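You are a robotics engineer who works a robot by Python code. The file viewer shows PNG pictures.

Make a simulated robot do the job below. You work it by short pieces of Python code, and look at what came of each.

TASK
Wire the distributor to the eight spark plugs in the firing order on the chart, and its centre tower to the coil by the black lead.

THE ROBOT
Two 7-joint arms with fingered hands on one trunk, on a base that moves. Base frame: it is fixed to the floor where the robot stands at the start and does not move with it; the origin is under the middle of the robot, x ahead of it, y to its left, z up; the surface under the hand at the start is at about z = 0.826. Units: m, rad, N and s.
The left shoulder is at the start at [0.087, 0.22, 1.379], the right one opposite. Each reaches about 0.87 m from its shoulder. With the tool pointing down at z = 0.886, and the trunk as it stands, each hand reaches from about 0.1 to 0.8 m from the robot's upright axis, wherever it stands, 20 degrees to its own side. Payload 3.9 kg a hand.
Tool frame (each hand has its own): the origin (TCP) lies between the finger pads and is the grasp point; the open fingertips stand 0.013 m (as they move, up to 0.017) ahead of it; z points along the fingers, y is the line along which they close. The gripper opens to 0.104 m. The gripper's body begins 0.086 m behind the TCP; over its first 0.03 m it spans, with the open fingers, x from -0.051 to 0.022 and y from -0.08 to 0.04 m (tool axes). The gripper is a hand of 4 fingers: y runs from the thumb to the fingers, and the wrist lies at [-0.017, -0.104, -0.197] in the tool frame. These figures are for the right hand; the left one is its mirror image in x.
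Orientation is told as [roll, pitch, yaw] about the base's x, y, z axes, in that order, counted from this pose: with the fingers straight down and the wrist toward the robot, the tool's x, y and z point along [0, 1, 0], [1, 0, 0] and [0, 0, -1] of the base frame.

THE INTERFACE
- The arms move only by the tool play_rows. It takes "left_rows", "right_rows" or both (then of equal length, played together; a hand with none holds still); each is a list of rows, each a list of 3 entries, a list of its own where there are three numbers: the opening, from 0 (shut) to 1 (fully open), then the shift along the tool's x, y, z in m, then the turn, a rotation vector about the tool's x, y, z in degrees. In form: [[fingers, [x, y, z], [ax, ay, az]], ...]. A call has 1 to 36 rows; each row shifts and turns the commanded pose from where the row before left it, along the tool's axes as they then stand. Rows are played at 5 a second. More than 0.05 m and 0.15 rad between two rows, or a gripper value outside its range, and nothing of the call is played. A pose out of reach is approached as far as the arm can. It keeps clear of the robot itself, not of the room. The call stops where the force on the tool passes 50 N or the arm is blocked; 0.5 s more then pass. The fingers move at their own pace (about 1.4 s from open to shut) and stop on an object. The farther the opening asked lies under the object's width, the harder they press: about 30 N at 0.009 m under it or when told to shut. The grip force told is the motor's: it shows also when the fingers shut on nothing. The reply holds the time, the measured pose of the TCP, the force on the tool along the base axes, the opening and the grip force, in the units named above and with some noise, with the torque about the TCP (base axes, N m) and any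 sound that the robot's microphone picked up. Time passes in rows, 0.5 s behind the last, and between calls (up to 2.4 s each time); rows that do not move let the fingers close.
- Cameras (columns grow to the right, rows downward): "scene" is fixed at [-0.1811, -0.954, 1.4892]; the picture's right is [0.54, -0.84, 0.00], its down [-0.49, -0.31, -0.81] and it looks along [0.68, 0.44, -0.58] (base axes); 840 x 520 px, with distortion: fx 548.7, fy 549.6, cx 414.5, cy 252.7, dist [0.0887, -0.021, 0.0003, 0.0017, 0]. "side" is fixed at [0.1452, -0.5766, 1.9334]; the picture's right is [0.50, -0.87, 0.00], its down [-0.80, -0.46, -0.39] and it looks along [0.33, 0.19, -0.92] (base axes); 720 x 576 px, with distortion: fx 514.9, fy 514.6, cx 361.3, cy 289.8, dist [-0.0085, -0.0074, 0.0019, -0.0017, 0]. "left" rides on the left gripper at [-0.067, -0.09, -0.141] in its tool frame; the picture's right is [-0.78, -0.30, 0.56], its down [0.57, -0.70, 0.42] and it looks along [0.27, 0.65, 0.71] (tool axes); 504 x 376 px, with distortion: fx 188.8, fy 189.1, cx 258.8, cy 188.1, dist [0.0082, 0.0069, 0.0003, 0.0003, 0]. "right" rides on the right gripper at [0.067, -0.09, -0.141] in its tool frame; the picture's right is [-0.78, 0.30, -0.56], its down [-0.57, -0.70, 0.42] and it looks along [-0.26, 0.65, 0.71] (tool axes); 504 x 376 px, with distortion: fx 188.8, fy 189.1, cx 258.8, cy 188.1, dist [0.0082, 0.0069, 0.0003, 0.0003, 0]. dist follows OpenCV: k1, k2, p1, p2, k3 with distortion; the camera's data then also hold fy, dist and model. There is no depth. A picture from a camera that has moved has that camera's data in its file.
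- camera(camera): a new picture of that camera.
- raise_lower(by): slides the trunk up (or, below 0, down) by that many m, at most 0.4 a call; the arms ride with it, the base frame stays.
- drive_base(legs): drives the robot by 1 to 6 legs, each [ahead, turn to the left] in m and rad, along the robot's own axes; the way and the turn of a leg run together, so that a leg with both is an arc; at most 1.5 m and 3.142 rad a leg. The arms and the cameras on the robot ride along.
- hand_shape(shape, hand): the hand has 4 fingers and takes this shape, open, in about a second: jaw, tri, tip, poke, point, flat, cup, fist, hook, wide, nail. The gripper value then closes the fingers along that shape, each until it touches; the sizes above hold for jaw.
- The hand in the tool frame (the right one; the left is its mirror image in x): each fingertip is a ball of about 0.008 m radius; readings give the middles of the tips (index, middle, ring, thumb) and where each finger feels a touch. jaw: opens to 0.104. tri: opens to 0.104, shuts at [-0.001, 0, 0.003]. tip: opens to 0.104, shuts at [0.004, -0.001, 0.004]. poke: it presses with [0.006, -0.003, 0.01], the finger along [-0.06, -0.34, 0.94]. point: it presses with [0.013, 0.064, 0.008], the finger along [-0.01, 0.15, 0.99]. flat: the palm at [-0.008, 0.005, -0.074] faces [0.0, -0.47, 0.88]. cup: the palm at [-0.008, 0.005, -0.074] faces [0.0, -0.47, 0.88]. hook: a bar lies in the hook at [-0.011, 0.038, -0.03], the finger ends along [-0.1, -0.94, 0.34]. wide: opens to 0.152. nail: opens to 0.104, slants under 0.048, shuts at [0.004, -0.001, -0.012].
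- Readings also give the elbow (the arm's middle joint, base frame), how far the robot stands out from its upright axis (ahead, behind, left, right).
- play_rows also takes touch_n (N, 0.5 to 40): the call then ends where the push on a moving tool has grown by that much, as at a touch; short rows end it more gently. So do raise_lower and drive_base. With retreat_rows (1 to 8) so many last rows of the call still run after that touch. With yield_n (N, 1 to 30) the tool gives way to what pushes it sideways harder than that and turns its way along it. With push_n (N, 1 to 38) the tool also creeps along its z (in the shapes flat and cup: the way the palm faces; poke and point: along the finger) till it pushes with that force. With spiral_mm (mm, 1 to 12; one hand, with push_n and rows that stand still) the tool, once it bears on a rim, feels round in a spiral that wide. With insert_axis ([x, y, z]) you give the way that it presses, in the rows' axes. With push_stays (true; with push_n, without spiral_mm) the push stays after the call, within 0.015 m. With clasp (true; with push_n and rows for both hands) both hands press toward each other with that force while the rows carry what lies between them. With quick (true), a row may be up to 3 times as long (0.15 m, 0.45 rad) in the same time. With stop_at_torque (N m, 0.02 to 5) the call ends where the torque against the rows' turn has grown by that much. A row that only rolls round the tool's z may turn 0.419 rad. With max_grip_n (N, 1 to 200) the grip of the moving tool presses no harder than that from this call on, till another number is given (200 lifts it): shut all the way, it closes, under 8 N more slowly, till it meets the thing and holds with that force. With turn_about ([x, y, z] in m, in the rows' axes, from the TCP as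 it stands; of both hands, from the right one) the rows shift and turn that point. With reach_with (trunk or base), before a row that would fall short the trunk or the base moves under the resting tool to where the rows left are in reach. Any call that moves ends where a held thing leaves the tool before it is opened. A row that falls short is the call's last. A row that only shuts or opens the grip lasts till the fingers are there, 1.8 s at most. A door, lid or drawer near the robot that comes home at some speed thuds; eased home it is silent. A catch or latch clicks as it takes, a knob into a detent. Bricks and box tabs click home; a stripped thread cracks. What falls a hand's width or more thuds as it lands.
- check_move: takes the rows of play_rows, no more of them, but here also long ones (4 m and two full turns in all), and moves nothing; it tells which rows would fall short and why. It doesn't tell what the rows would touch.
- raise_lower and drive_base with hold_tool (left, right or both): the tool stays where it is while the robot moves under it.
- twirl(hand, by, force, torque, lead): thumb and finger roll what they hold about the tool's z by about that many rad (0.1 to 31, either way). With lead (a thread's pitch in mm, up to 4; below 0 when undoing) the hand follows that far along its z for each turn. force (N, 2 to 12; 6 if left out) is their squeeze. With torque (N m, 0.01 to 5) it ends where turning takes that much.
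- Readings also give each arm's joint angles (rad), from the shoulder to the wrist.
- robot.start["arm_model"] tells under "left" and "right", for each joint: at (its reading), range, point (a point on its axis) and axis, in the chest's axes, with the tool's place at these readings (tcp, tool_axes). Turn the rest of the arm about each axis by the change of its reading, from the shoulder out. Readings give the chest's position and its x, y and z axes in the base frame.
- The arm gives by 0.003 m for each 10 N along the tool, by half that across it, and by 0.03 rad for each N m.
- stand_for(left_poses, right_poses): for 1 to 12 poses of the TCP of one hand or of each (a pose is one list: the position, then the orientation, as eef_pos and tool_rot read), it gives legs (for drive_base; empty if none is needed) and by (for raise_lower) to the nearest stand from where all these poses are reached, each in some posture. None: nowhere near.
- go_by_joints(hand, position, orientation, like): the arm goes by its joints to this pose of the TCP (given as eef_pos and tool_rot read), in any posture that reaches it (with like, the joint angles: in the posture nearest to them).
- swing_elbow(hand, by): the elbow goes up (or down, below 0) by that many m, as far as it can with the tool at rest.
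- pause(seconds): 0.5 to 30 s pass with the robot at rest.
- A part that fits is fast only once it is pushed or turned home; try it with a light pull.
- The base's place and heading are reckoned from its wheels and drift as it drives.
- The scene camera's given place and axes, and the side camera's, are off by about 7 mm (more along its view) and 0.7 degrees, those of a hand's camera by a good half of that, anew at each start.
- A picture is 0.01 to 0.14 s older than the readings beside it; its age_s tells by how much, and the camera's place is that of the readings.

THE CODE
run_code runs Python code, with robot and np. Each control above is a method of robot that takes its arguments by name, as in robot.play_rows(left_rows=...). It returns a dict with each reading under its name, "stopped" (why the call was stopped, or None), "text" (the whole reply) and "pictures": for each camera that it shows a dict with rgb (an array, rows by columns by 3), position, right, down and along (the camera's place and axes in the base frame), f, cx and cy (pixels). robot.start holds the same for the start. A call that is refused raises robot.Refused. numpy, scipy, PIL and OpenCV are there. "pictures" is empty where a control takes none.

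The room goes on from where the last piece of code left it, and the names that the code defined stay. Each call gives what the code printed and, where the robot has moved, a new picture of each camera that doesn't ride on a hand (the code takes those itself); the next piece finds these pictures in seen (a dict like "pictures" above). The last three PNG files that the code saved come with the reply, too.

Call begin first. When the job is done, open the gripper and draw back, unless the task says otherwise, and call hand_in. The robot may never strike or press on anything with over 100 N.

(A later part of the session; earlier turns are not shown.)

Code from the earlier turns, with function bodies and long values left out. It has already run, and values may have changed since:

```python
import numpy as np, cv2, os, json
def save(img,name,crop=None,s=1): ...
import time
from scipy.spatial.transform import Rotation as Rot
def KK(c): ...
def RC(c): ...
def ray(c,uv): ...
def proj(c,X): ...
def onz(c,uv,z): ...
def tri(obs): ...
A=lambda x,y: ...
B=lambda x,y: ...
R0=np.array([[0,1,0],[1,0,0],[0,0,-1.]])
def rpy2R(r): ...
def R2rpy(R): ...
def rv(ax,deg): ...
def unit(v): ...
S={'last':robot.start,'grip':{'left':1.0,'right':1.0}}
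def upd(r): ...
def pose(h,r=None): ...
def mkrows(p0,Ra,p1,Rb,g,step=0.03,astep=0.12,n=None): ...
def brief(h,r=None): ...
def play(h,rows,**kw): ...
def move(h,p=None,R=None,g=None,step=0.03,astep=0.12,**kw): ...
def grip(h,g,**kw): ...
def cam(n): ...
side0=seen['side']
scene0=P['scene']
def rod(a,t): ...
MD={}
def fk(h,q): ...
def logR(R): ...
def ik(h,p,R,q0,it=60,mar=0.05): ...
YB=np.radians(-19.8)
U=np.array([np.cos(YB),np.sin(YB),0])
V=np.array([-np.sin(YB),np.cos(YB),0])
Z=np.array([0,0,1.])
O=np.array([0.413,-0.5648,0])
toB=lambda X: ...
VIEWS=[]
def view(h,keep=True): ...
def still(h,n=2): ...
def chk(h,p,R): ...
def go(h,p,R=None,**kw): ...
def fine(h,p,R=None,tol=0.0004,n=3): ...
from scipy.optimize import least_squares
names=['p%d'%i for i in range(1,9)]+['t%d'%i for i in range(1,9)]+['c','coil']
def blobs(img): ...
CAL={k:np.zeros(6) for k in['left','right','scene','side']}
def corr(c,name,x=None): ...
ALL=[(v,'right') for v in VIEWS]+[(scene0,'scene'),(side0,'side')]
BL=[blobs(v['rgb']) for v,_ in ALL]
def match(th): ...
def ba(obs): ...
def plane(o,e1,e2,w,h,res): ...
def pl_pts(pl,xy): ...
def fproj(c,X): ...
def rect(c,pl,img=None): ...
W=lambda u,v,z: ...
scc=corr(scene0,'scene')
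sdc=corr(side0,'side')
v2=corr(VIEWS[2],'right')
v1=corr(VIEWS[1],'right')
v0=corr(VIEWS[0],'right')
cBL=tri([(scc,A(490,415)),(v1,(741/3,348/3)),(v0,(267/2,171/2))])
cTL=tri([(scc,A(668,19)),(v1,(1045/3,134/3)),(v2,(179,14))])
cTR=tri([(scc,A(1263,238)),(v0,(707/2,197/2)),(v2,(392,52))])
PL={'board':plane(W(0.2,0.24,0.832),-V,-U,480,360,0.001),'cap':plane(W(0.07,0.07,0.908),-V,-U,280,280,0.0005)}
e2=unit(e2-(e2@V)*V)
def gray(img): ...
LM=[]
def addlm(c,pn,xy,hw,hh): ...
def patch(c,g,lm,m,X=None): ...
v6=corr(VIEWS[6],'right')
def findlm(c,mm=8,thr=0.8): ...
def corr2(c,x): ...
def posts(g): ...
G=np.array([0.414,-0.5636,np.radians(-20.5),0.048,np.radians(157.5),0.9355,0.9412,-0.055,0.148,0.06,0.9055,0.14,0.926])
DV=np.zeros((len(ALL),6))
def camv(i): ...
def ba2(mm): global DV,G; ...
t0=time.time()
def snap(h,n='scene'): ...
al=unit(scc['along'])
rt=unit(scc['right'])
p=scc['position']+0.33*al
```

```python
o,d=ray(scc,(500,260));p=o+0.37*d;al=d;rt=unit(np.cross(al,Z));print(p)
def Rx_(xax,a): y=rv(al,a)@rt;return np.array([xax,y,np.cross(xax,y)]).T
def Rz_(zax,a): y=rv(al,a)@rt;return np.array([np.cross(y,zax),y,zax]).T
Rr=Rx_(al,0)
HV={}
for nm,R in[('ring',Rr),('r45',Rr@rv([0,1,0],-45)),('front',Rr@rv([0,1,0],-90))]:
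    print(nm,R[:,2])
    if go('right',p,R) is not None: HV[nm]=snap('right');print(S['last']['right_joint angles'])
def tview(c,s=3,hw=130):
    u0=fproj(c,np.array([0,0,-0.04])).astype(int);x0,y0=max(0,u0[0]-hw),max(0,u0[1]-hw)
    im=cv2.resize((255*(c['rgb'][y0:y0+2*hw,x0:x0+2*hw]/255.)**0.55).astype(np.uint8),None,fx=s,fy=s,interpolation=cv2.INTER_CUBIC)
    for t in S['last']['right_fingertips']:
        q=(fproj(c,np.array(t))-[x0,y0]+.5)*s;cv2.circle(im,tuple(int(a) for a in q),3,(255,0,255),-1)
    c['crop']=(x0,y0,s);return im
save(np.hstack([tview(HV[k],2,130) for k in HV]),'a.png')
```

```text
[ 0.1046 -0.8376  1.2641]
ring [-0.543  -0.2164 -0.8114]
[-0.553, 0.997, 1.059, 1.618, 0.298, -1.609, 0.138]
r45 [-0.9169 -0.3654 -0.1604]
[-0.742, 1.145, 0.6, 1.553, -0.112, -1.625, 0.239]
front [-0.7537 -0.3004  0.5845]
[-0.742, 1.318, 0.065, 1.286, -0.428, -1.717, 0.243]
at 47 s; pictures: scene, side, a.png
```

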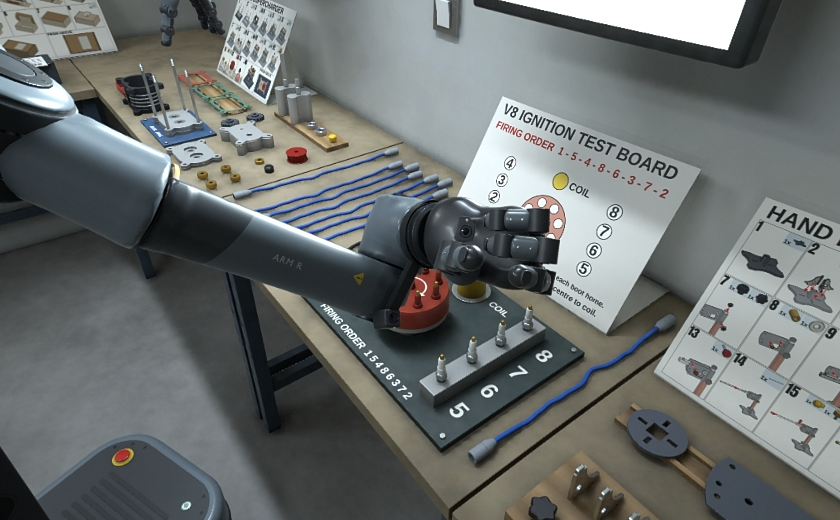

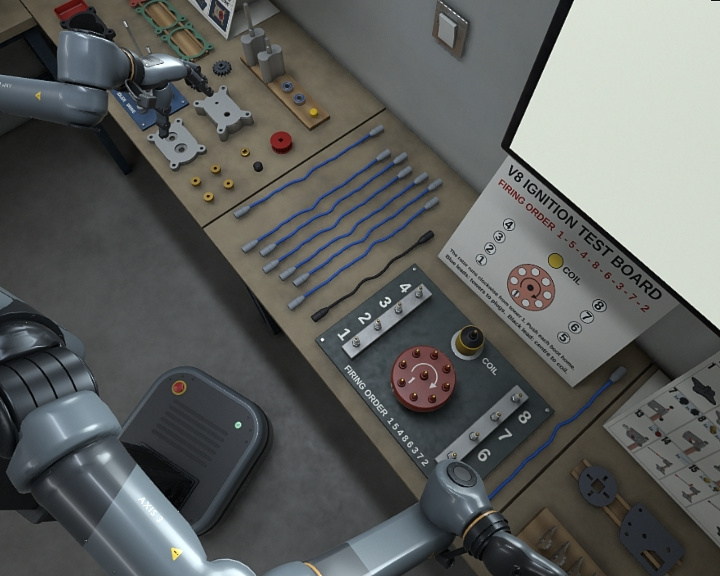

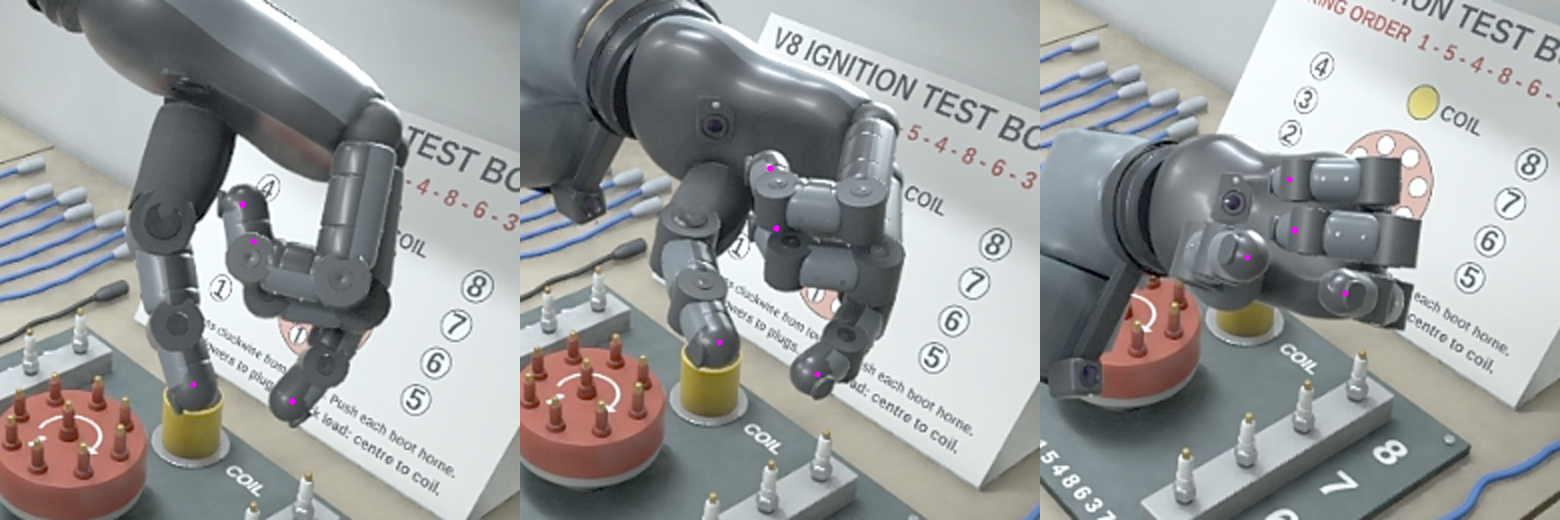

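```python
def tv(k,x,y,i): x0,y0,s=HV[k]['crop'];return HV[k],(x0+(x-520*i+.5)/s-.5,y0+(y+.5)/s-.5)
J={'rPIP':((342,282),(1382,182)),'rDIP':((248,259),(1288,182)),'mPIP':((365,308),(1398,240)),'mDIP':((265,298),(1298,232)),'itip':((290,402),(1342,293)),'iDIP':((325,362),(1375,303)),'iPIP':((372,300),(1392,305)),
'ttip':((196,388),(1244,257)),'tIP':((175,325),(1222,257)),'tMCP':((162,222),(1205,258)),'rMCP':((372,128),(1378,178))}
for k,(a,b) in J.items(): print(k,*tri([tv('ring',*a,0),tv('front',*b,2)]))
print('cam',tri([tv('r45',580,202,1),tv('front',1075,378,2)]))
print('palm back',[onz(dict(HV['ring'],position=HV['ring']['position'][[1,2,0]],right=HV['ring']['right'][[1,2,0]],down=HV['ring']['down'][[1,2,0]],along=HV['ring']['along'][[1,2,0]]),tv('ring',*xy,0)[1],-0.02) for xy in[(390,100),(250,5),(300,170),(160,100),(90,50)]])
go('right',[0.10,-0.80,1.25],Rr);go('right',[0.28,-0.5,1.15],rv(Z,-20)@R0)
```

```text
rPIP [-0.0313  0.0244 -0.0329] [0.0004, 0.0004]
rDIP [-0.028  -0.0062 -0.0375] [0.0019, 0.0019]
mPIP [-0.0115  0.0328 -0.0275] [0.0005, 0.0005]
mDIP [-0.0101  0.0001 -0.0275] [0.0023, 0.0023]
itip [0.0086 0.0145 0.0049] [0.0002, 0.0002]
iDIP [ 0.0109  0.0253 -0.0097] [0.0006, 0.0006]
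iPIP [ 0.0114  0.0354 -0.0323] [0.002, 0.002]
ttip [ 0.001  -0.0176  0.0039] [0.0009, 0.0009]
tIP [ 0.002  -0.0266 -0.0163] [0.0005, 0.0005]
tMCP [ 0.0035 -0.0353 -0.0506] [0.0006, 0.0006]
rMCP [-0.0362  0.0263 -0.078 ] [0.0004, 0.0004]
cam (array([ 0.069 , -0.0988, -0.1483]), [0.0001, 0.0001])
palm back [array([ 0.0323, -0.0906, -0.02  ]), array([-0.0133, -0.1169, -0.02  ]), array([ 0.0082, -0.0673, -0.02  ]), array([-0.0378, -0.0857, -0.02  ]), array([-0.062 , -0.0997, -0.02  ])]
at 55 s; pictures: scene, side
```

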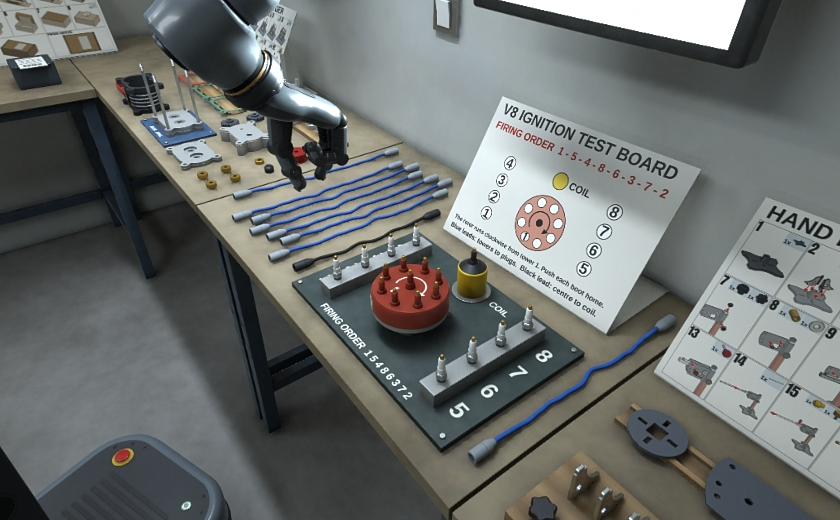

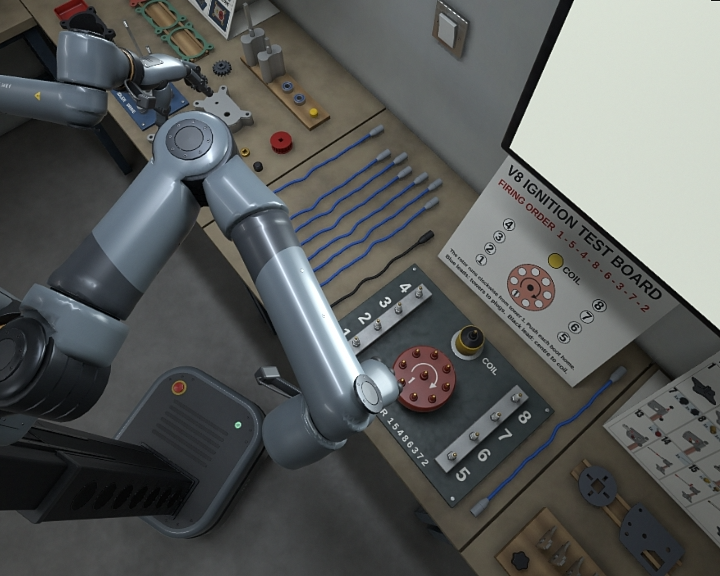

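```python
print(S['last']['right_joint angles'],S['last']['right_elbow'])
r=upd(robot.go_by_joints(hand='right',position=[0.38,-0.41,1.15],orientation=[0,0,0],like=[-0.452,0.621,0.463,2.4,0.798,-1.468,0.164]));print(brief('right'),r['right_joint angles'])
# fix the scale with the round design numbers, and fix the board frame
k=np.mean([0.048/G[3],0.15/G[8],0.06/G[9],0.14/G[11]]);print('scale',k)
YB=G[2];U=np.array([np.cos(YB),np.sin(YB),0]);V=np.array([-np.sin(YB),np.cos(YB),0]);O=np.array([G[0],G[1],0])
sdc=camv(10);scc=camv(9)
C5=lambda x,y:(220+(x+.5)/5-.5,110+(y+.5)/5-.5)
ends={'L1':((76,530),(150,486),(813,88),(750,122)),'L2':((116,703),(190,655),(846,208),(783,248)),'L3':((206,720),(278,675),(930,224),(868,264)),'L4':((219,803),(294,756),(953,293),(891,333)),
'L5':((302,840),(378,791),(1034,323),(972,364)),'L6':((369,871),(446,822),(1105,356),(1042,397)),'L7':((346,987),(422,934),(1088,447),(1025,490)),'K':((466,1047),(543,995),(1063,615),(998,658))}
for k,e in ends.items(): print(k,*[toB(onz(sdc,C5(*x),0.835))[:2] for x in e])
print('R',*[toB(onz(sdc,B(*x),0.835))[:2] for x in[(760,1213),(805,1165),(1210,773),(1176,812)]])
for nm,uv,z in[('basefront',(272,440),0.25),('basefl',(200,367),0.25),('basefr',(215,535),0.25)]: print(nm,onz(sdc,uv,z))
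print('estop',tri([(scc,(122,456)),(sdc,(179,387))]))
print('monitor corner',toB(tri([(scc,(473,3)),(sdc,(502,145))])[0]),toB(tri([(sdc,(502,145)),(corr(VIEWS[5],'right'),(366,55))])[0]))
print('edge',toB(onz(sdc,(203,226),0.826)),toB(onz(sdc,(461,551),0.826)),'wall',toB(onz(sdc,(385,108),0.826)),toB(onz(sdc,(652,364),0.826)))
print('legs',toB(tri([(scc,(272,432)),(sdc,(277,335))])[0]),toB(onz(scc,(272,432),0)),toB(onz(sdc,(277,335),0)),toB(onz(sdc,(440,535),0)),toB(onz(scc,(150,278),0)))
print('robot',toB(np.zeros(3)))
```

```text
[1.698, 0.216, 1.941, 2.276, -0.981, -1.621, -1.812] [0.382, -0.212, 1.4224]
Traceback (most recent call last):
  File "code14", line 3, in <module>
    r=upd(robot.go_by_joints(hand='right',position=[0.38,-0.41,1.15],orientation=[0,0,0],like=[-0.452,0.621,0.463,2.4,0.798,-1.468,0.164]));print(brief('right'),r['right_joint angles'])
          ~~~~~~~~~~~~~~~~~~^^^^^^^^^^^^^^^^^^^^^^^^^^^^^^^^^^^^^^^^^^^^^^^^^^^^^^^^^^^^^^^^^^^^^^^^^^^^^^^^^^^^^^^^^^^^^^^^^^^^^^^^^^^^^^
Refused: it found no way there; nothing moved
at 55 s; pictures: scene, side
```

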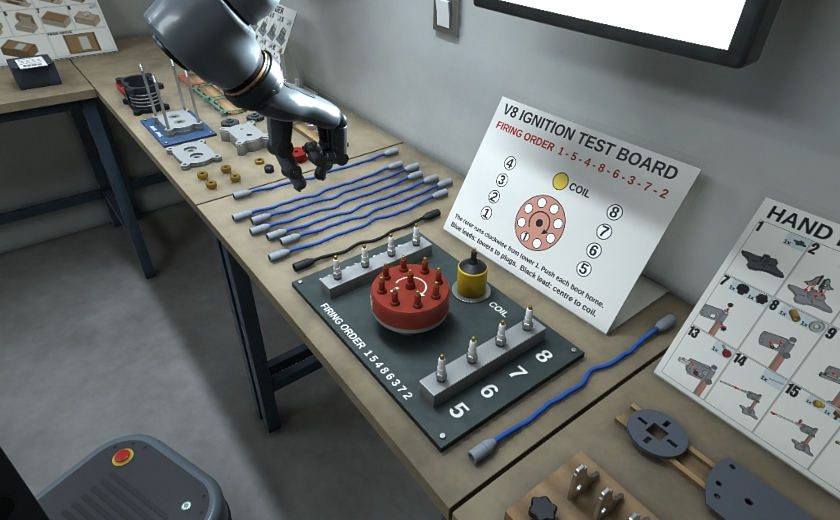

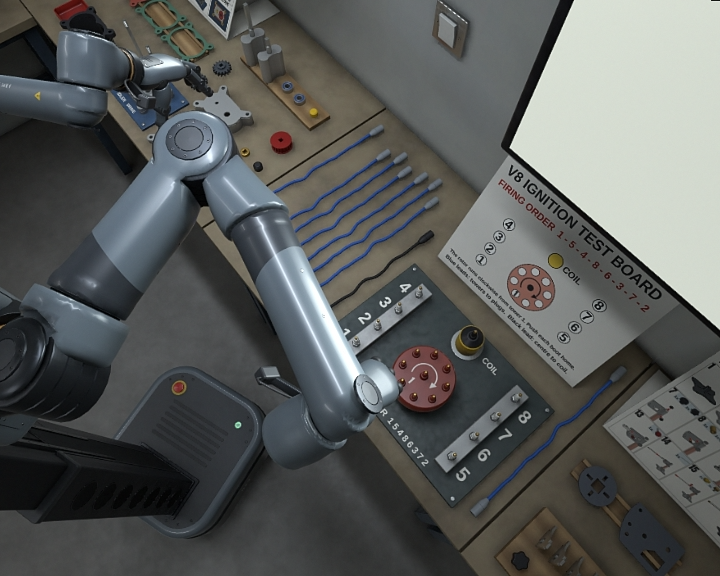

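```python
r=upd(robot.swing_elbow(hand='right',by=-0.3));print(r['stopped'],r['right_joint angles'],r['right_elbow'])
try:
    r=upd(robot.go_by_joints(hand='right',position=[0.38,-0.41,1.15],orientation=[0,0,0],like=[-0.452,0.621,0.463,2.4,0.798,-1.468,0.164]));print(brief('right'),r['right_joint angles'])
except robot.Refused as e: print(e)
k=np.mean([0.048/G[3],0.15/G[8],0.06/G[9],0.14/G[11]]);print('scale',k)
YB=G[2];U=np.array([np.cos(YB),np.sin(YB),0]);V=np.array([-np.sin(YB),np.cos(YB),0]);O=np.array([G[0],G[1],0])
sdc=camv(10);scc=camv(9)
C5=lambda x,y:(220+(x+.5)/5-.5,110+(y+.5)/5-.5)
ends={'L1':((76,530),(150,486),(813,88),(750,122)),'L2':((116,703),(190,655),(846,208),(783,248)),'L3':((206,720),(278,675),(930,224),(868,264)),'L4':((219,803),(294,756),(953,293),(891,333)),
'L5':((302,840),(378,791),(1034,323),(972,364)),'L6':((369,871),(446,822),(1105,356),(1042,397)),'L7':((346,987),(422,934),(1088,447),(1025,490)),'K':((466,1047),(543,995),(1063,615),(998,658))}
for k,e in ends.items(): print(k,*[toB(onz(sdc,C5(*x),0.835))[:2] for x in e])
print('R',*[toB(onz(sdc,B(*x),0.835))[:2] for x in[(760,1213),(805,1165),(1210,773),(1176,812)]])
for nm,uv,z in[('basefront',(272,440),0.25),('basefl',(200,367),0.25),('basefr',(215,535),0.25)]: print(nm,onz(sdc,uv,z))
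print('estop',tri([(scc,(122,456)),(sdc,(179,387))]))
print('monitor corner',toB(tri([(scc,(473,3)),(sdc,(502,145))])[0]),toB(tri([(sdc,(502,145)),(corr(VIEWS[5],'right'),(366,55))])[0]))
print('edge',toB(onz(sdc,(203,226),0.826)),toB(onz(sdc,(461,551),0.826)),'wall',toB(onz(sdc,(385,108),0.826)),toB(onz(sdc,(652,364),0.826)))
print('legs',toB(tri([(scc,(272,432)),(sdc,(277,335))])[0]),toB(onz(scc,(272,432),0)),toB(onz(sdc,(277,335),0)),toB(onz(sdc,(440,535),0)),toB(onz(scc,(150,278),0)))
print('robot',toB(np.zeros(3)))
```

```text
None [1.096, -0.023, 1.578, 2.354, -0.553, -2.007, -1.347] [0.343, -0.2004, 1.2383]
right p[0.3798, -0.4101, 1.1493] rot[-0.004, 0.004, 0.003] F[0.1, 0.1, -0.4] w0.0182 gf0.1 stop=None [-1.084, 1.253, 0.792, 2.51, 1.066, -0.885, 0.543]
scale 1.007532442288372
L1 [-0.0741  0.5953] [-0.0319  0.5931] [0.3799 0.5743] [0.3396 0.5781]
L2 [-0.1124  0.5043] [-0.0705  0.5033] [0.3429 0.504 ] [0.3014 0.5053]
L3 [-0.0845  0.4699] [-0.0441  0.4679] [0.3701 0.4689] [0.3289 0.4701]
L4 [-0.1046  0.4305] [-0.0633  0.4282] [0.3509 0.4292] [0.3103 0.4307]
L5 [-0.0857  0.3906] [-0.0435  0.3885] [0.3708 0.3894] [0.3299 0.3908]
L6 [-0.0709  0.3583] [-0.0284  0.3557] [0.3853 0.352 ] [0.3441 0.3539]
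L7 [-0.1129  0.3188] [-0.0707  0.3177] [0.3422 0.3177] [0.3012 0.319 ]
K [-0.0882  0.2615] [-0.0461  0.2593] [0.2685 0.2552] [0.2285 0.2576]
R [-0.0891 -0.2573] [-0.0459 -0.2551] [ 0.3679 -0.2537] [ 0.3264 -0.2567]
basefront [ 0.1636 -0.2419  0.25  ]
basefl [0.2367 0.096  0.25  ]
basefr [-0.1458 -0.2496  0.25  ]
estop (array([0.1477, 0.1111, 0.2597]), [0.0009, 0.0009])
monitor corner [0.2444 0.1558 1.2827] [0.2525 0.1534 1.2764]
edge [-0.1492  0.6257  0.826 ] [-0.151  -0.2912  0.826 ] wall [0.4332 0.6251 0.826 ] [ 0.4288 -0.291   0.826 ]
legs [-0.1166  0.5678  0.0171] [-0.113  0.581 -0.   ] [-0.1156  0.5738  0.    ] [-0.101  -0.3525  0.    ] [-0.1897  1.6153  0.    ]
robot [-0.5837  0.3853  0.    ]
at 62 s; pictures: scene, side
```

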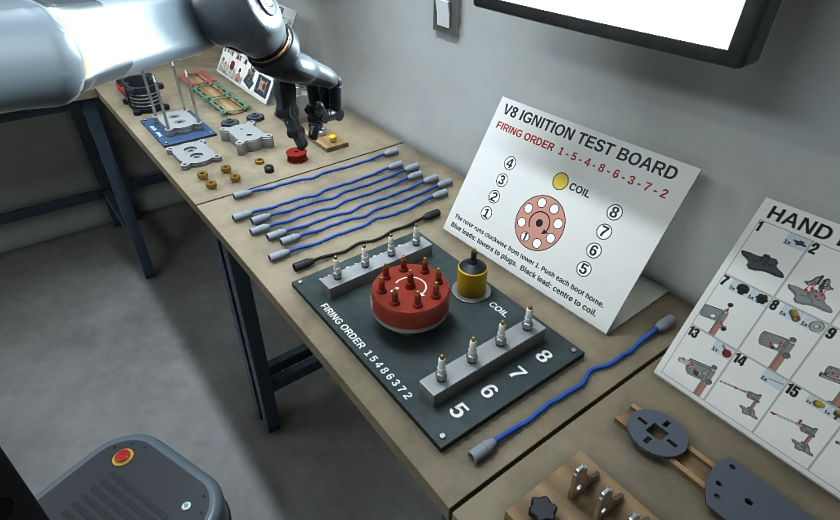

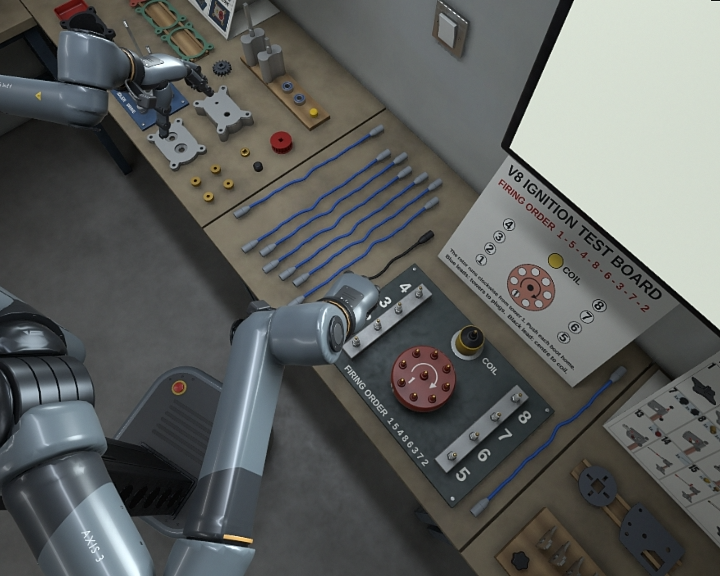

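```python
def brod(a,t):
    K=np.zeros((len(a),3,3));K[:,0,1]=-a[:,2];K[:,0,2]=a[:,1];K[:,1,0]=a[:,2];K[:,1,2]=-a[:,0];K[:,2,0]=-a[:,1];K[:,2,1]=a[:,0]
    return np.eye(3)+np.sin(t)[:,None,None]*K+(1-np.cos(t))[:,None,None]*(K@K)
def bfk(h,q):
    m=MD[h];n=len(q);R=np.tile(np.eye(3),(n,1,1));t=np.zeros((n,3));pts=np.zeros((n,7,3));axs=np.zeros((n,7,3))
    for i in range(7):
        pts[:,i]=R@m['pt'][i]+t;axs[:,i]=R@m['ax'][i]
        Ri=brod(axs[:,i],q[:,i]-m['at'][i]);t=np.einsum('nij,nj->ni',Ri,t-pts[:,i])+pts[:,i];R=Ri@R
    return R@m['tcp']+t,R@m['R'],pts,axs
def bik(h,p,R,q0,it=40,mar=0.12):
    m=MD[h];lo=m['lo']+mar;hi=m['hi']-mar;lo[3]=0.35;q=np.clip(np.array(q0,float),lo,hi);err=np.ones(len(q));act=np.arange(len(q))
    for k in range(it):
        qa=q[act];P_,R_,pts,axs=bfk(h,qa);e=np.c_[p[act]-P_,0.25*Rot.from_matrix(R[act]@R_.transpose(0,2,1)).as_rotvec()]
        err[act]=np.linalg.norm(e,axis=1);kp=err[act]>1e-3
        if not kp.any(): break
        act=act[kp];qa=qa[kp];e=e[kp]
        J=np.concatenate([np.cross(axs[kp],P_[kp,None]-pts[kp]),0.25*axs[kp]],2).transpose(0,2,1).copy()
        for _ in range(2):
            dq=np.einsum('nij,ni->nj',J,np.linalg.solve(J@J.transpose(0,2,1)+6e-4*np.eye(6),e[...,None])[...,0])
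            J*=~(((qa<=lo)&(dq<0))|((qa>=hi)&(dq>0)))[:,None,:]
        dq*=np.minimum(1,0.5/np.abs(dq).max(1))[:,None];q[act]=np.clip(qa+dq,lo,hi)
    return q,err
MX={'right':np.array([1,1,1.]),'left':np.array([-1,1,1.])}
BT=unit([0.0079,0.033,0.0016]);PP=np.array([0.0047,-0.0012,0.0036])
def gframe(h,th):
    a0=np.array([-np.sin(np.radians(th)),0,np.cos(np.radians(th))]);a=unit(a0-(a0@BT)*BT);d=np.cross(BT,a)
    return a*MX[h],d*MX[h]
def Rgrip(h,th,aw,dw):
    a,d=gframe(h,th);aw=unit(aw);dw=unit(dw-(dw@aw)*aw)
    return np.array([aw,dw,np.cross(aw,dw)]).T@np.array([a,d,np.cross(a,d)])
eu,ev=np.array([1,0,0.]),np.array([0,1,0.])
hd=lambda deg:np.array([np.cos(np.radians(deg)),np.sin(np.radians(deg)),0])
def boxd(X,lo,hi):
    d=np.maximum(np.array(lo)-X,X-np.array(hi));return np.linalg.norm(np.maximum(d,0),axis=-1)+np.minimum(d.max(-1),0)
def envd(X,arch=False):  # board frame
    d=[boxd(X,[-0.15,-2,0.76],[0.45,2,0.845]),0.43-X[...,0],boxd(X,[0.24,-0.5,1.26],[0.5,0.17,1.8]),boxd(X,[0.24,0.85,1.26],[0.5,1.6,1.8]),boxd(X,[-0.08,-0.17,0.8],[0.17,0.17,0.93]),boxd(X,[0.15,0.8,0.8],[0.45,1.5,0.96]),boxd(X,[-0.15,1.0,0.8],[0.45,1.5,1.0])]
    n=np.array([-0.858,0,0.513])
    d.append(np.maximum((X-[0.24,0,0.83])@n,boxd(X,[0.24,-0.215,0.8],[0.45,0.205,1.085])))
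    d.append(np.maximum((X-[0.22,0,0.83])@n,boxd(X,[0.22,-0.75,0.8],[0.45,-0.30,1.085])))
    if arch: d.append(boxd(X,[-0.07,-0.16,0.8],[0.15,0.16,1.08]))
    return np.min(d,0)
def armpts(pts,P_,R_):
    s=np.linspace(0,1,4)[None,:,None]
    up=pts[:,1,None]*(1-s)+pts[:,3,None]*s;fo=pts[:,3,None]*(1-s)+pts[:,5,None]*s
    return np.concatenate([up[:,1:],fo[:,1:],pts[:,6,None]],1),np.array([.065,.065,.065,.055,.05,.055,.05])
rng=np.random.default_rng(0)
SEED=np.array([[0,0.6,0.5,1.6,0.8,-1.4,0],[0.5,1.0,-0.5,1.6,0,-1.2,0.8],[0.3,0.4,0,1.5,-1,-1,1],[0.2,1.2,0,1.5,1.2,-1,-1],[0.3,0.7,0,1.5,0,0.5,0],[0.5,1.2,-1,1.5,-1,-1,2]],float)
def reach(h,stands,poses,arch=False):
    # stands: (u,v,heading deg,chest z); poses: list of (p,R) in the board frame -> score[stand,pose], q
    st=np.array(stands,float);ns,npz,k=len(st),len(poses),len(SEED)
    Rs=Rot.from_euler('z',st[:,2:3],degrees=True).as_matrix();c=st[:,[0,1,3]]
    Pp=np.array([p for p,_ in poses]);RR=np.array([R for _,R in poses])
    pl=np.einsum('sji,spj->spi',Rs,Pp[None]-c[:,None]);Rl=Rs.transpose(0,2,1)[:,None]@RR[None]
    pl=np.repeat(pl.reshape(-1,3),k,0);Rl=np.repeat(Rl.reshape(-1,3,3),k,0)
    q,e=bik(h,pl,Rl,np.tile(SEED,(ns*npz,1)))
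    P_,R_,pts,_=bfk(h,q);X,rad=armpts(pts,P_,R_)
    Xw=np.einsum('nij,nkj->nki',np.repeat(Rs,npz*k,0),X)+np.repeat(c,npz*k,0)[:,None]
    cl=(envd(Xw,arch)-rad).min(1)
    body=(boxd(X[:,1:],[-0.2,-0.13,-1],[0.1,0.13,0.3])-rad[1:]).min(1)
    m=MD[h];jm=np.minimum(q-m['lo'],m['hi']-q).min(1)
    sc_=np.where(e<2e-3,np.minimum(np.minimum(cl,body)*10,jm),-1-e)
    sc_=sc_.reshape(ns,npz,k);b=sc_.argmax(2)
    return sc_.max(2),np.take_along_axis(q.reshape(ns,npz,k,7),b[...,None,None],2)[:,:,0]
def gpose(h,th,pt,aw,dw): R=Rgrip(h,th,aw,dw);return np.array(pt,float)-R@(PP*MX[h]),R
t0=time.time()
st=[(u,v,hh,z) for u in(-0.55,-0.43) for v in(0.3,0.45,0.6,0.75,0.9) for hh in(0,-25,-50,-75) for z in(1.2,1.37)]
sl,ql=reach('left',st,[gpose('left',50,[0.35,0.4,0.835],eu,-Z)],True);sr,qr=reach('right',st,[gpose('right',50,[-0.065,0.4,0.835],-eu,-Z)],True)
for s_,a,b,q1,q2 in zip(st,sl[:,0],sr[:,0],ql[:,0],qr[:,0]):
    if min(a,b)>0.1: print(s_,round(a,2),round(b,2),q1.round(1),q2.round(1))
print(time.time()-t0)
```

```text
0.3366122245788574
at 62 s; pictures: none, as the robot has not moved
```

```python
SEED=np.vstack([SEED,[[1,0.8,-1,1.5,-2,1,2],[0,0.8,0,1.5,2,1,-2],[0.5,1.5,-1.5,1.5,0.5,-1.5,1.5],[0,1.5,0,1.5,-1,-1,1]]])
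def table(h,pz,vs,hs,us,zs,arch=True):
    for u in us:
      for z in zs:
        st=[(u,v,hh,z) for hh in hs for v in vs];s_,q=reach(h,st,[pz],arch)
        print(h,'u',u,'z',z,'cols v',vs);
        for hh,row in zip(hs,s_[:,0].reshape(len(hs),-1)): print('  ',hh,row.round(2))
vs=(0.1,0.25,0.4,0.55,0.7,0.85);hs=(30,0,-30,-60,-90)
table('left',gpose('left',50,[0.35,0.4,0.835],eu,-Z),vs,hs,(-0.42,),(1.1,1.25))
table('right',gpose('right',50,[-0.065,0.4,0.835],-eu,-Z),vs,hs,(-0.42,),(1.1,1.25))
vs=(-0.05,0.1,0.25,0.4,0.55,0.7);hs=(90,60,30,0,-30)
table('right',gpose('right',50,[0.35,0.4,0.835],eu,-Z),vs,hs,(-0.42,),(1.1,1.25),False)
table('left',gpose('left',50,[-0.065,0.4,0.835],-eu,-Z),vs,hs,(-0.42,),(1.1,1.25),False)
```

```text
left u -0.42 z 1.1 cols v (0.1, 0.25, 0.4, 0.55, 0.7, 0.85)
   30 [-1.05 -1.04 -1.05 -1.12 -1.2  -1.3 ]
   0 [ 0.58  0.58  0.58  0.58 -1.05 -1.15]
   -30 [ 0.58  0.58  0.58  0.58  0.58 -1.03]
   -60 [0.39 0.29 0.39 0.58 0.58 0.58]
   -90 [-0.22  0.16  0.23  0.18  0.4   0.58]
left u -0.42 z 1.25 cols v (0.1, 0.25, 0.4, 0.55, 0.7, 0.85)
   30 [-1.09 -1.08 -1.09 -1.17 -1.24 -1.35]
   0 [-1.    0.58  0.58 -1.02 -1.1  -1.2 ]
   -30 [ 0.58  0.58  0.58  0.58  0.52 -1.08]
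   -60 [0.58 0.58 0.58 0.58 0.58 0.58]
   -90 [-1.03  0.36  0.39  0.4   0.58  0.58]
right u -0.42 z 1.1 cols v (0.1, 0.25, 0.4, 0.55, 0.7, 0.85)
   30 [-1.04 -0.1   0.15  0.13  0.19  0.28]
   0 [-1.12 -1.04  0.12  0.19  0.18  0.17]
   -30 [-1.3  -1.13 -1.05  0.12  0.12  0.13]
   -60 [-1.3  -1.23 -1.15 -1.08 -1.04 -1.02]
   -90 [-1.24 -1.19 -1.17 -1.18 -1.14 -1.16]
right u -0.42 z 1.25 cols v (0.1, 0.25, 0.4, 0.55, 0.7, 0.85)
   30 [-1.04  0.15  0.18  0.16  0.26  0.48]
   0 [-1.15 -1.05  0.12  0.21  0.22  0.26]
   -30 [-1.27 -1.16 -1.07 -1.01  0.12  0.16]
   -60 [-1.29 -1.24 -1.18 -1.11 -1.07 -1.05]
   -90 [-1.22 -1.18 -1.18 -1.19 -1.2  -1.19]
right u -0.42 z 1.1 cols v (-0.05, 0.1, 0.25, 0.4, 0.55, 0.7)
   90 [ 0.4   0.33 -0.07  0.06  0.16  0.12]
   60 [0.38 0.4  0.4  0.12 0.29 0.39]
   30 [-1.03  0.4   0.4   0.4   0.4   0.4 ]
   0 [-1.15 -1.05  0.4   0.4   0.4   0.4 ]
   -30 [-1.3  -1.2  -1.12 -1.05 -1.03 -1.05]
right u -0.42 z 1.25 cols v (-0.05, 0.1, 0.25, 0.4, 0.55, 0.7)
   90 [ 0.4   0.4   0.4   0.39  0.36 -1.03]
   60 [0.4 0.4 0.4 0.4 0.4 0.4]
   30 [-1.08  0.4   0.4   0.4   0.4   0.41]
   0 [-1.2  -1.1  -1.02  0.4   0.41 -1.  ]
   -30 [-1.35 -1.24 -1.17 -1.09 -1.08 -1.09]
left u -0.42 z 1.1 cols v (-0.05, 0.1, 0.25, 0.4, 0.55, 0.7)
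   90 [-1.16 -1.14 -1.18 -1.17 -1.19 -1.24]
   60 [-1.02 -1.04 -1.08 -1.15 -1.23 -1.3 ]
   30 [ 0.13  0.12  0.12 -1.05 -1.13 -1.3 ]
   0 [ 0.17  0.18  0.19  0.12 -1.04 -1.12]
   -30 [ 0.28  0.19  0.13  0.15  0.12 -1.04]
left u -0.42 z 1.25 cols v (-0.05, 0.1, 0.25, 0.4, 0.55, 0.7)
   90 [-1.19 -1.2  -1.19 -1.18 -1.18 -1.22]
   60 [-1.05 -1.07 -1.11 -1.18 -1.24 -1.29]
   30 [ 0.16  0.12 -1.01 -1.07 -1.16 -1.27]
   0 [ 0.26  0.22  0.21  0.12 -1.05 -1.15]
   -30 [ 0.48  0.26  0.16  0.18  0.16 -1.04]
at 62 s; pictures: none, as the robot has not moved
```

```python
st=[(u,v,hh,z) for u in(-0.55,-0.48,-0.42) for v in np.arange(-0.1,1.01,0.1) for hh in range(-75,76,15) for z in(1.1,1.2,1.3,1.4)]
t0=time.time()
for nm,hf,hn in[('B','left','right'),('A','right','left')]:
    sl,ql=reach(hf,st,[gpose(hf,50,[0.35,0.4,0.835],eu,-Z)],nm=='B');sr,qr=reach(hn,st,[gpose(hn,50,[-0.065,0.4,0.835],-eu,-Z)],nm=='B')
    s_=np.minimum(sl,sr)[:,0]
    for i in np.argsort(-s_)[:12]: print(nm,np.round(st[i],2),sl[i].round(2),sr[i].round(2),ql[i,0].round(1),qr[i,0].round(1))
print(time.time()-t0)
```

```text
code16:22: RuntimeWarning: divide by zero encountered in divide
  dq*=np.minimum(1,0.5/np.abs(dq).max(1))[:,None];q[act]=np.clip(qa+dq,lo,hi)
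B [-0.42  0.6   0.    1.1 ] [0.36] [0.21] [ 1.5 -0.  -1.6  0.5  1.5 -0.2 -0.6] [ 1.9  0.7 -2.4  1.6 -0.9  1.8 -0.8]
B [ -0.42   0.8  -45.     1.2 ] [0.58] [0.18] [ 0.8  0.3 -0.5  0.7  0.1 -0.4 -0.1] [ 1.6 -0.2 -2.2  0.8  1.8 -1.8  1.9]
B [-0.42  0.5   0.    1.2 ] [0.57] [0.16] [ 1.3  0.2 -1.8  0.7  0.8  0.1  0.1] [ 1.5  0.4 -2.1  1.3 -1.   1.8 -0.6]
B [-0.42  0.5   0.    1.1 ] [0.58] [0.15] [ 1.4  0.4 -1.8  0.8 -0.3  0.1  1.2] [ 1.9  0.5 -2.2  1.5 -0.8  1.9 -0.7]
B [ -0.42   0.8  -30.     1.1 ] [0.51] [0.13] [ 1.5  0.2 -2.   0.5  0.9 -0.2  0.6] [ 1.9  0.4 -2.1  1.5  1.9 -1.9  2.2]
B [-0.42  0.4  15.    1.1 ] [0.42] [0.12] [ 1.3  0.  -0.9  0.7  1.4 -0.5 -1.3] [ 1.7  0.6 -2.   1.5 -0.8  1.9 -0.4]
B [ -0.42   0.6  -15.     1.2 ] [0.58] [0.12] [ 1.1  0.4 -1.6  0.7 -0.1 -0.1  0.8] [ 1.6  0.3 -2.   1.5  2.  -1.9  2.7]
B [ -0.42   0.6  -15.     1.1 ] [0.58] [0.12] [ 1.5  0.6 -1.9  1.   0.1 -0.1  1.1] [ 1.9  0.4 -2.   1.7  2.3 -1.9  2.6]
B [-0.42  0.3  15.    1.1 ] [0.58] [0.12] [ 1.5  0.3 -2.   0.7  0.4  0.4  0.7] [ 1.8  0.3 -2.2  1.2 -0.5  1.9 -0.5]
B [ -0.42   0.7  -15.     1.1 ] [0.55] [0.12] [ 1.5  0.1 -1.8  0.6  0.9 -0.2  0.3] [ 1.9  0.7 -2.1  1.8  2.1 -1.9  2.5]
B [ -0.42   0.7  -30.     1.1 ] [0.58] [0.12] [ 1.4  0.7 -1.8  1.1  0.3 -0.3  0.9] [ 1.9  0.2 -2.1  1.5  2.1 -1.9  2.3]
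B [ -0.42   0.7  -30.     1.2 ] [0.58] [0.12] [ 0.8  0.2 -0.5  0.8  0.2 -0.4 -0.4] [ 1.6  0.2 -2.   1.3  1.9 -1.9  2.4]
A [-0.42  0.2   0.    1.1 ] [0.36] [0.21] [ 1.5 -0.  -1.6  0.5  1.5 -0.2 -0.5] [ 1.9  0.7 -2.4  1.6 -0.9  1.8 -0.8]
A [-0.42  0.   45.    1.2 ] [0.4] [0.18] [ 1.1  0.6 -1.5  0.8  0.  -0.3  0.9] [ 1.6 -0.2 -2.2  0.8  1.8 -1.8  1.9]
A [-0.42  0.3   0.    1.2 ] [0.4] [0.16] [ 1.3  0.2 -1.8  0.7  0.8  0.1  0.1] [ 1.5  0.4 -2.1  1.3 -1.   1.8 -0.6]
A [-0.42  0.3   0.    1.1 ] [0.41] [0.15] [ 1.4  0.4 -1.8  0.8 -0.3  0.1  1.2] [ 1.9  0.5 -2.2  1.5 -0.8  1.9 -0.7]
A [-0.42  0.   30.    1.1 ] [0.33] [0.13] [ 1.5  0.2 -2.   0.6  0.9 -0.2  0.6] [ 1.9  0.4 -2.1  1.5  1.9 -1.9  2.2]
A [ -0.42   0.4  -15.     1.1 ] [0.37] [0.12] [ 1.6  0.1 -2.2  0.6  0.7  0.4  0.6] [ 1.7  0.6 -2.   1.5 -0.8  1.9 -0.4]
A [-0.42  0.2  15.    1.2 ] [0.41] [0.12] [ 1.1  0.4 -1.6  0.7 -0.1 -0.1  0.8] [ 1.6  0.3 -2.   1.5  2.  -1.9  2.7]
A [-0.42  0.2  15.    1.1 ] [0.4] [0.12] [ 1.5  0.6 -1.9  1.   0.1 -0.1  1.1] [ 1.9  0.4 -2.   1.7  2.3 -1.9  2.6]
A [-0.42  0.1  30.    1.2 ] [0.4] [0.12] [ 1.1  0.5 -1.5  0.8 -0.  -0.2  0.9] [ 1.6  0.1 -2.   1.3  1.9 -1.9  2.4]
A [-0.42  0.1  15.    1.1 ] [0.39] [0.12] [ 1.5  0.1 -2.2  0.6  0.7 -0.   0.8] [ 1.9  0.7 -2.1  1.8  2.1 -1.9  2.5]
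A [-0.48  0.2  15.    1.1 ] [0.4] [0.12] [ 1.4  0.4 -1.7  0.7  1.4 -0.1 -0.3] [ 1.9  0.2 -2.1  1.4  2.3 -1.9  2.4]
A [-0.48  0.1  30.    1.1 ] [0.4] [0.12] [ 1.4  0.5 -2.   0.6  0.1  0.1  1.3] [ 1.9 -0.  -2.2  1.1  2.2 -1.9  2.1]
19.087312698364258
at 62 s; pictures: none, as the robot has not moved
```

```python
np.seterr(all='ignore')
dirs=list(range(-180,180,30))
for stn in[(-0.48,0.1,0,1.3),(-0.55,0.1,0,1.37),(-0.48,0.25,0,1.3),(-0.48,0.3,-20,1.3),(-0.48,0.0,15,1.3)]:
    print('stand',stn,'dirs',dirs)
    for h in('left','right'):
        for nm,pt,th in[('c',[0,0,0.95],45),('c',[0,0,0.95],30),('p4' if h=='left' else 'p8',[0.125,0.15 if h=='left' else -0.15,0.92],45),('p1' if h=='left' else 'p5',[-0.055,0.15 if h=='left' else -0.15,0.92],45)]:
            s_,q=reach(h,[stn],[gpose(h,th,pt,-Z,hd(d)) for d in dirs]);print('  ',h,nm,th,np.maximum(s_[0],-1).round(1))
        for z in(1.15,stn[3]):
            s_,q=reach(h,[stn[:3]+(z,)],[gpose(h,50,[0.35,v,0.835],eu,-Z) for v in(0.26,0.32,0.39,0.47,0.58)]);print('  ',h,'pick',z,np.maximum(s_[0],-1).round(1))
```

```text
stand (-0.48, 0.1, 0, 1.3) dirs [-180, -150, -120, -90, -60, -30, 0, 30, 60, 90, 120, 150]
   left c 45 [ 0.7  0.8  0.6  0.6  0.6  0.4  0.2 -1.  -1.  -1.  -1.  -1. ]
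   left c 30 [ 0.9  0.8  0.6  0.6  0.4  0.4  0.2  0.1 -1.  -1.  -1.   0.5]
   left p4 45 [-1.   0.8  1.   0.8  0.5  0.5  0.4  0.3 -1.  -1.  -1.  -1. ]
   left p1 45 [0.6 0.6 0.4 0.3 0.3 0.3 0.1 0.2 0.1 0.1 0.2 0.5]
   left pick 1.15 [ 0.6 -1.  -1.  -1.  -1. ]
   left pick 1.3 [-1. -1. -1. -1. -1.]
   right c 45 [0.7 0.3 0.1 0.1 0.1 0.1 0.2 0.4 0.3 0.3 0.5 0.8]
   right c 30 [0.8 0.5 0.2 0.1 0.1 0.1 0.2 0.4 0.4 0.3 0.4 0.6]
   right p8 45 [-1.  -1.  -1.  -1.   0.2  0.3  0.4  0.5  0.5  0.8  0.9 -1. ]
   right p5 45 [0.6 0.3 0.1 0.2 0.1 0.1 0.4 0.3 0.2 0.5 0.7 0.8]
   right pick 1.15 [-1. -1. -1. -1. -1.]
   right pick 1.3 [-1. -1. -1. -1. -1.]
stand (-0.55, 0.1, 0, 1.37) dirs [-180, -150, -120, -90, -60, -30, 0, 30, 60, 90, 120, 150]
   left c 45 [-1.   0.7  0.8  0.8  0.5  0.4  0.1 -1.  -1.  -1.  -1.  -1. ]
   left c 30 [ 0.3  0.8  0.9  0.9  0.4  0.4 -1.  -1.  -1.  -1.  -1.  -1. ]
   left p4 45 [-1.  -1.   0.6  0.8  0.5  0.4  0.4 -1.  -1.  -1.  -1.  -1. ]
   left p1 45 [ 0.6  0.9  0.8  0.7  0.6  0.3  0.3  0.2  0.1 -1.  -1.  -1. ]
   left pick 1.15 [-1. -1. -1. -1. -1.]
   left pick 1.37 [-1. -1. -1. -1. -1.]
   right c 45 [-1.  -1.  -1.  -1.   0.1  0.2  0.4  0.5  0.7  0.7  0.8  0.8]
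   right c 30 [ 0.8 -1.  -1.  -1.   0.1  0.2  0.4  0.5  0.7  0.7  0.8  1. ]
   right p8 45 [-1.  -1.  -1.  -1.  -1.   0.3  0.5  0.5  0.5  0.8 -1.  -1. ]
   right p5 45 [ 0.3 -1.  -1.   0.1  0.2  0.3  0.3  0.6  0.6  0.8  1.   0.8]
   right pick 1.15 [-1. -1. -1. -1. -1.]
   right pick 1.37 [-1. -1. -1. -1. -1.]
stand (-0.48, 0.25, 0, 1.3) dirs [-180, -150, -120, -90, -60, -30, 0, 30, 60, 90, 120, 150]
   left c 45 [-1.   0.6  0.6  0.5  0.1 -1.  -1.  -1.  -1.  -1.  -1.  -1. ]
   left c 30 [ 0.4  0.6  0.5  0.5  0.2 -1.  -1.  -1.  -1.  -1.  -1.  -1. ]
   left p4 45 [-1.   0.4  1.   0.8  0.5  0.5 -1.  -1.  -1.  -1.  -1.  -1. ]
   left p1 45 [ 0.6  0.8  0.5  0.5  0.4  0.3  0.1 -1.  -1.  -1.  -1.   0.4]
   left pick 1.15 [ 0.4  0.6  0.6 -1.  -1. ]
   left pick 1.3 [-1. -1. -1. -1. -1.]
   right c 45 [0.5 0.2 0.1 0.1 0.1 0.1 0.3 0.3 0.3 0.5 0.7 0.8]
   right c 30 [0.6 0.4 0.1 0.1 0.1 0.2 0.3 0.4 0.3 0.3 0.6 0.8]
   right p8 45 [-1.  -1.  -1.  -1.   0.3  0.5  0.5  0.5  0.5  0.8 -1.  -1. ]
   right p5 45 [0.3 0.2 0.3 0.1 0.2 0.3 0.4 0.3 0.4 0.6 0.8 0.5]
   right pick 1.15 [-1. -1. -1. -1. -1.]
   right pick 1.3 [-1. -1. -1. -1. -1.]
stand (-0.48, 0.3, -20, 1.3) dirs [-180, -150, -120, -90, -60, -30, 0, 30, 60, 90, 120, 150]
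   left c 45 [ 0.7  0.8  0.8  0.6  0.5  0.3 -1.  -1.  -1.  -1.  -1.  -1. ]
   left c 30 [ 0.9  0.9  0.8  0.6  0.2  0.3 -1.  -1.  -1.  -1.  -1.  -1. ]
   left p4 45 [-1.   0.9  0.9  0.8  0.5  0.5  0.3 -1.  -1.  -1.  -1.  -1. ]
   left p1 45 [ 0.6  0.6  0.4  0.4  0.4  0.2  0.1  0.1  0.1 -1.   0.3  0.5]
   left pick 1.15 [0.6 0.6 0.6 0.6 0.5]
   left pick 1.3 [ 0.5  0.6  0.6  0.4 -1. ]
   right c 45 [-1.  -1.  -1.   0.1  0.1  0.2  0.5  0.5  0.5  0.7  0.8  0.6]
   right c 30 [ 0.4 -1.  -1.   0.1  0.1  0.2  0.5  0.5  0.5  0.6  0.8  0.7]
   right p8 45 [-1.  -1.  -1.  -1.  -1.   0.5  0.5  0.5  0.5  0.4 -1.  -1. ]
   right p5 45 [-1.  -1.  -1.   0.1  0.2  0.4  0.6  0.5  0.7  0.9  0.8 -1. ]
   right pick 1.15 [-1. -1. -1. -1. -1.]
   right pick 1.3 [-1. -1. -1. -1. -1.]
stand (-0.48, 0.0, 15, 1.3) dirs [-180, -150, -120, -90, -60, -30, 0, 30, 60, 90, 120, 150]
   left c 45 [ 0.4  0.8  0.7  0.6  0.6  0.2  0.3 -1.  -1.  -1.  -1.  -1. ]
   left c 30 [ 0.7  0.9  0.7  0.6  0.5 -0.   0.2  0.1 -1.  -1.  -1.   0.2]
   left p4 45 [-1.  -1.   0.9  0.8  0.5  0.5  0.5  0.2 -1.  -1.  -1.  -1. ]
   left p1 45 [0.5 0.9 0.6 0.4 0.4 0.5 0.2 0.1 0.1 0.1 0.1 0.3]
   left pick 1.15 [-1. -1. -1. -1. -1.]
   left pick 1.3 [-1. -1. -1. -1. -1.]
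   right c 45 [0.6 0.5 0.2 0.1 0.1 0.1 0.1 0.3 0.3 0.2 0.4 0.6]
   right c 30 [0.7 0.7 0.4 0.1 0.1 0.1 0.1 0.3 0.3 0.3 0.3 0.5]
   right p8 45 [-1.  -1.  -1.  -1.   0.1  0.2  0.4  0.5  0.5  0.7  0.9  0.8]
   right p5 45 [0.6 0.5 0.2 0.1 0.1 0.2 0.2 0.2 0.2 0.2 0.5 0.8]
   right pick 1.15 [-1. -1. -1. -1. -1.]
   right pick 1.3 [-1. -1. -1. -1. -1.]
at 62 s; pictures: none, as the robot has not moved
```

```python
_posts=posts
def posts(g):
    g=np.array(g);g[3]=0.048;g[4]=np.radians(157.5);g[8]=0.15;g[9]=0.06;g[11]=0.14;return _posts(g)
ba2(4)
YB=G[2];U=np.array([np.cos(YB),np.sin(YB),0]);V=np.array([-np.sin(YB),np.cos(YB),0]);O=np.array([G[0],G[1],0])
RB=np.array([U,V,Z])
def camB(c,R,t):
    d=dict(c);d['position']=R@c['position']+t
    for k in('right','down','along'): d[k]=R@np.array(c[k])
    return d
FIX={'scene':camB(camv(9),RB,-RB@O),'side':camB(camv(10),RB,-RB@O)}
POST={k:toB(x) for k,x in zip(names,posts(G))}
for l in LM: l['X']=toB(l['X']);l['e1']=RB@l['e1'];l['e2']=RB@l['e2']
print({k:v.round(4).tolist() for k,v in POST.items()})
T={'R':RB.copy(),'t':-RB@O}   # odometry -> board
r=upd(robot.hand_shape(shape='tip',hand='left'));grip('left',0.17)
x,y,hh=S['last']['robot x, y, heading'];tgt=O-0.47*U+0.27*V;dx=tgt[:2]-[x,y];a1=np.arctan2(dx[1],dx[0]);print(a1,np.linalg.norm(dx))
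r=upd(robot.drive_base(legs=[[0,float(a1-hh)],[float(np.linalg.norm(dx)),0],[0,float(YB-np.radians(20)-a1)]]));print(r['text'])
```

```text
0 56 0.04 11 0.3 [-0.6295 -1.0707 -1.0712  0.0288  2.295   0.8761]
1 43 0.04 11 0.28 [-0.3903 -0.4356  0.3393  1.9293  1.5168 -0.4931]
2 50 0.04 13 0.28 [ 0.1374 -0.3101 -0.5311 -0.1496  0.3395  0.645 ]
3 44 0.05 11 0.25 [-0.4673 -0.6217 -0.5527 -0.7746  0.3685 -0.0261]
4 50 0.04 9 0.22 [ 0.8803  0.237   0.9373 -0.729  -0.2669 -0.3773]
5 20 0.07 11 0.4 [-0.8631  0.4241  0.2392 -1.8026 -1.1612  1.0407]
6 39 0.05 11 0.28 [-0.2044  0.3548  0.8931 -0.4257 -1.9914 -1.6178]
7 27 0.06 6 0.32 [ 1.2008  0.5791 -0.4072 -1.0598  0.2633 -0.1315]
8 23 0.05 7 0.34 [ 1.3085  0.4713  0.0788  2.0007 -1.3383  0.5069]
9 66 0.04 18 0.24 [-0.  0.  0.  0. -0.  0.]
10 72 0.05 1 0.66 [-0. -0. -0.  0.  0.  0.]
{'left': array([-0., -0.,  0., -0.,  0., -0.]), 'right': array([-0.0018,  0.002 , -0.0056, -0.0106, -0.0004,  0.0031]), 'scene': array([-0.0001,  0.002 ,  0.0086,  0.0017, -0.0012,  0.0034]), 'side': array([-0.0029, -0.0026, -0.0008,  0.005 ,  0.001 ,  0.0076])}
[  0.4136  -0.5635  -0.3538   2.3569  68.0807   0.9354   0.9415  -0.0551 -83.9962 -45.7297   0.9057 -38.9179   0.9249] [ -20.2728 3900.737 ] 0.8315288915038893
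{'p1': [-0.0551, 0.15, 0.9057], 'p2': [0.0049, 0.15, 0.9057], 'p3': [0.0649, 0.15, 0.9057], 'p4': [0.1249, 0.15, 0.9057], 'p5': [-0.0551, -0.15, 0.9057], 'p6': [0.0049, -0.15, 0.9057], 'p7': [0.0649, -0.15, 0.9057], 'p8': [0.1249, -0.15, 0.9057], 't1': [-0.0443, 0.0184, 0.9354], 't2': [-0.0184, 0.0443, 0.9354], 't3': [0.0184, 0.0443, 0.9354], 't4': [0.0443, 0.0184, 0.9354], 't5': [0.0443, -0.0184, 0.9354], 't6': [0.0184, -0.0443, 0.9354], 't7': [-0.0184, -0.0443, 0.9354], 't8': [-0.0443, -0.0184, 0.9354], 'c': [0.0, 0.0, 0.9415], 'coil': [0.14, -0.0, 0.9249]}
-1.1562840382028732 0.1652586478741441
t: 71.1
left_eef_pos: [0.5204, -0.4785, 1.1872]
left_tool_rot: [-0.002, 0.001, -0.708]
left_force: [0.2, -0.3, 0.5]
left_ft_torque: [0.03, -0.01, -0.01]
left_grip_width: 0.0187
left_finger_force: 0.0
left_shape: tip
left_fingertips: [[-0.0081, 0.0155, 0.0044], [0.0111, -0.0031, -0.0461], [0.0299, -0.0078, -0.054], [0.0002, -0.0167, 0.0033]]
left_joint angles: [0.969, 0.799, -0.955, 2.112, 0.658, -1.62, 1.302]
left_elbow: [0.5466, -0.0753, 1.289]
right_eef_pos: [0.0875, -0.7092, 1.1482]
right_tool_rot: [-0.003, 0.002, -0.71]
right_force: [-0.2, 0.7, -0.6]
right_ft_torque: [0.0, 0.0, 0.0]
right_grip_width: 0.0182
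right_finger_force: 0.1
right_shape: tip
right_fingertips: [[0.0084, 0.0159, 0.004], [-0.011, -0.0037, -0.0452], [-0.0301, -0.008, -0.0537], [0.0007, -0.0177, 0.0028]]
right_joint angles: [-1.075, 1.25, 0.773, 2.508, 1.052, -0.881, 0.543]
right_elbow: [-0.3026, -0.4716, 1.3753]
trunk travel left (down, up): [-0.828, 0.112]
robot x, y, heading: [0.065, -0.1474, -0.707]
stands out: [0.602, 0.235, 0.443, 0.551]
chest position: [0.0656, -0.1517, 1.375]
chest axes: [[0.7593, -0.6507, 0.0], [0.6507, 0.7593, -0.0001], [0.0, 0.0001, 1.0]]
at 71 s; pictures: scene, side
```

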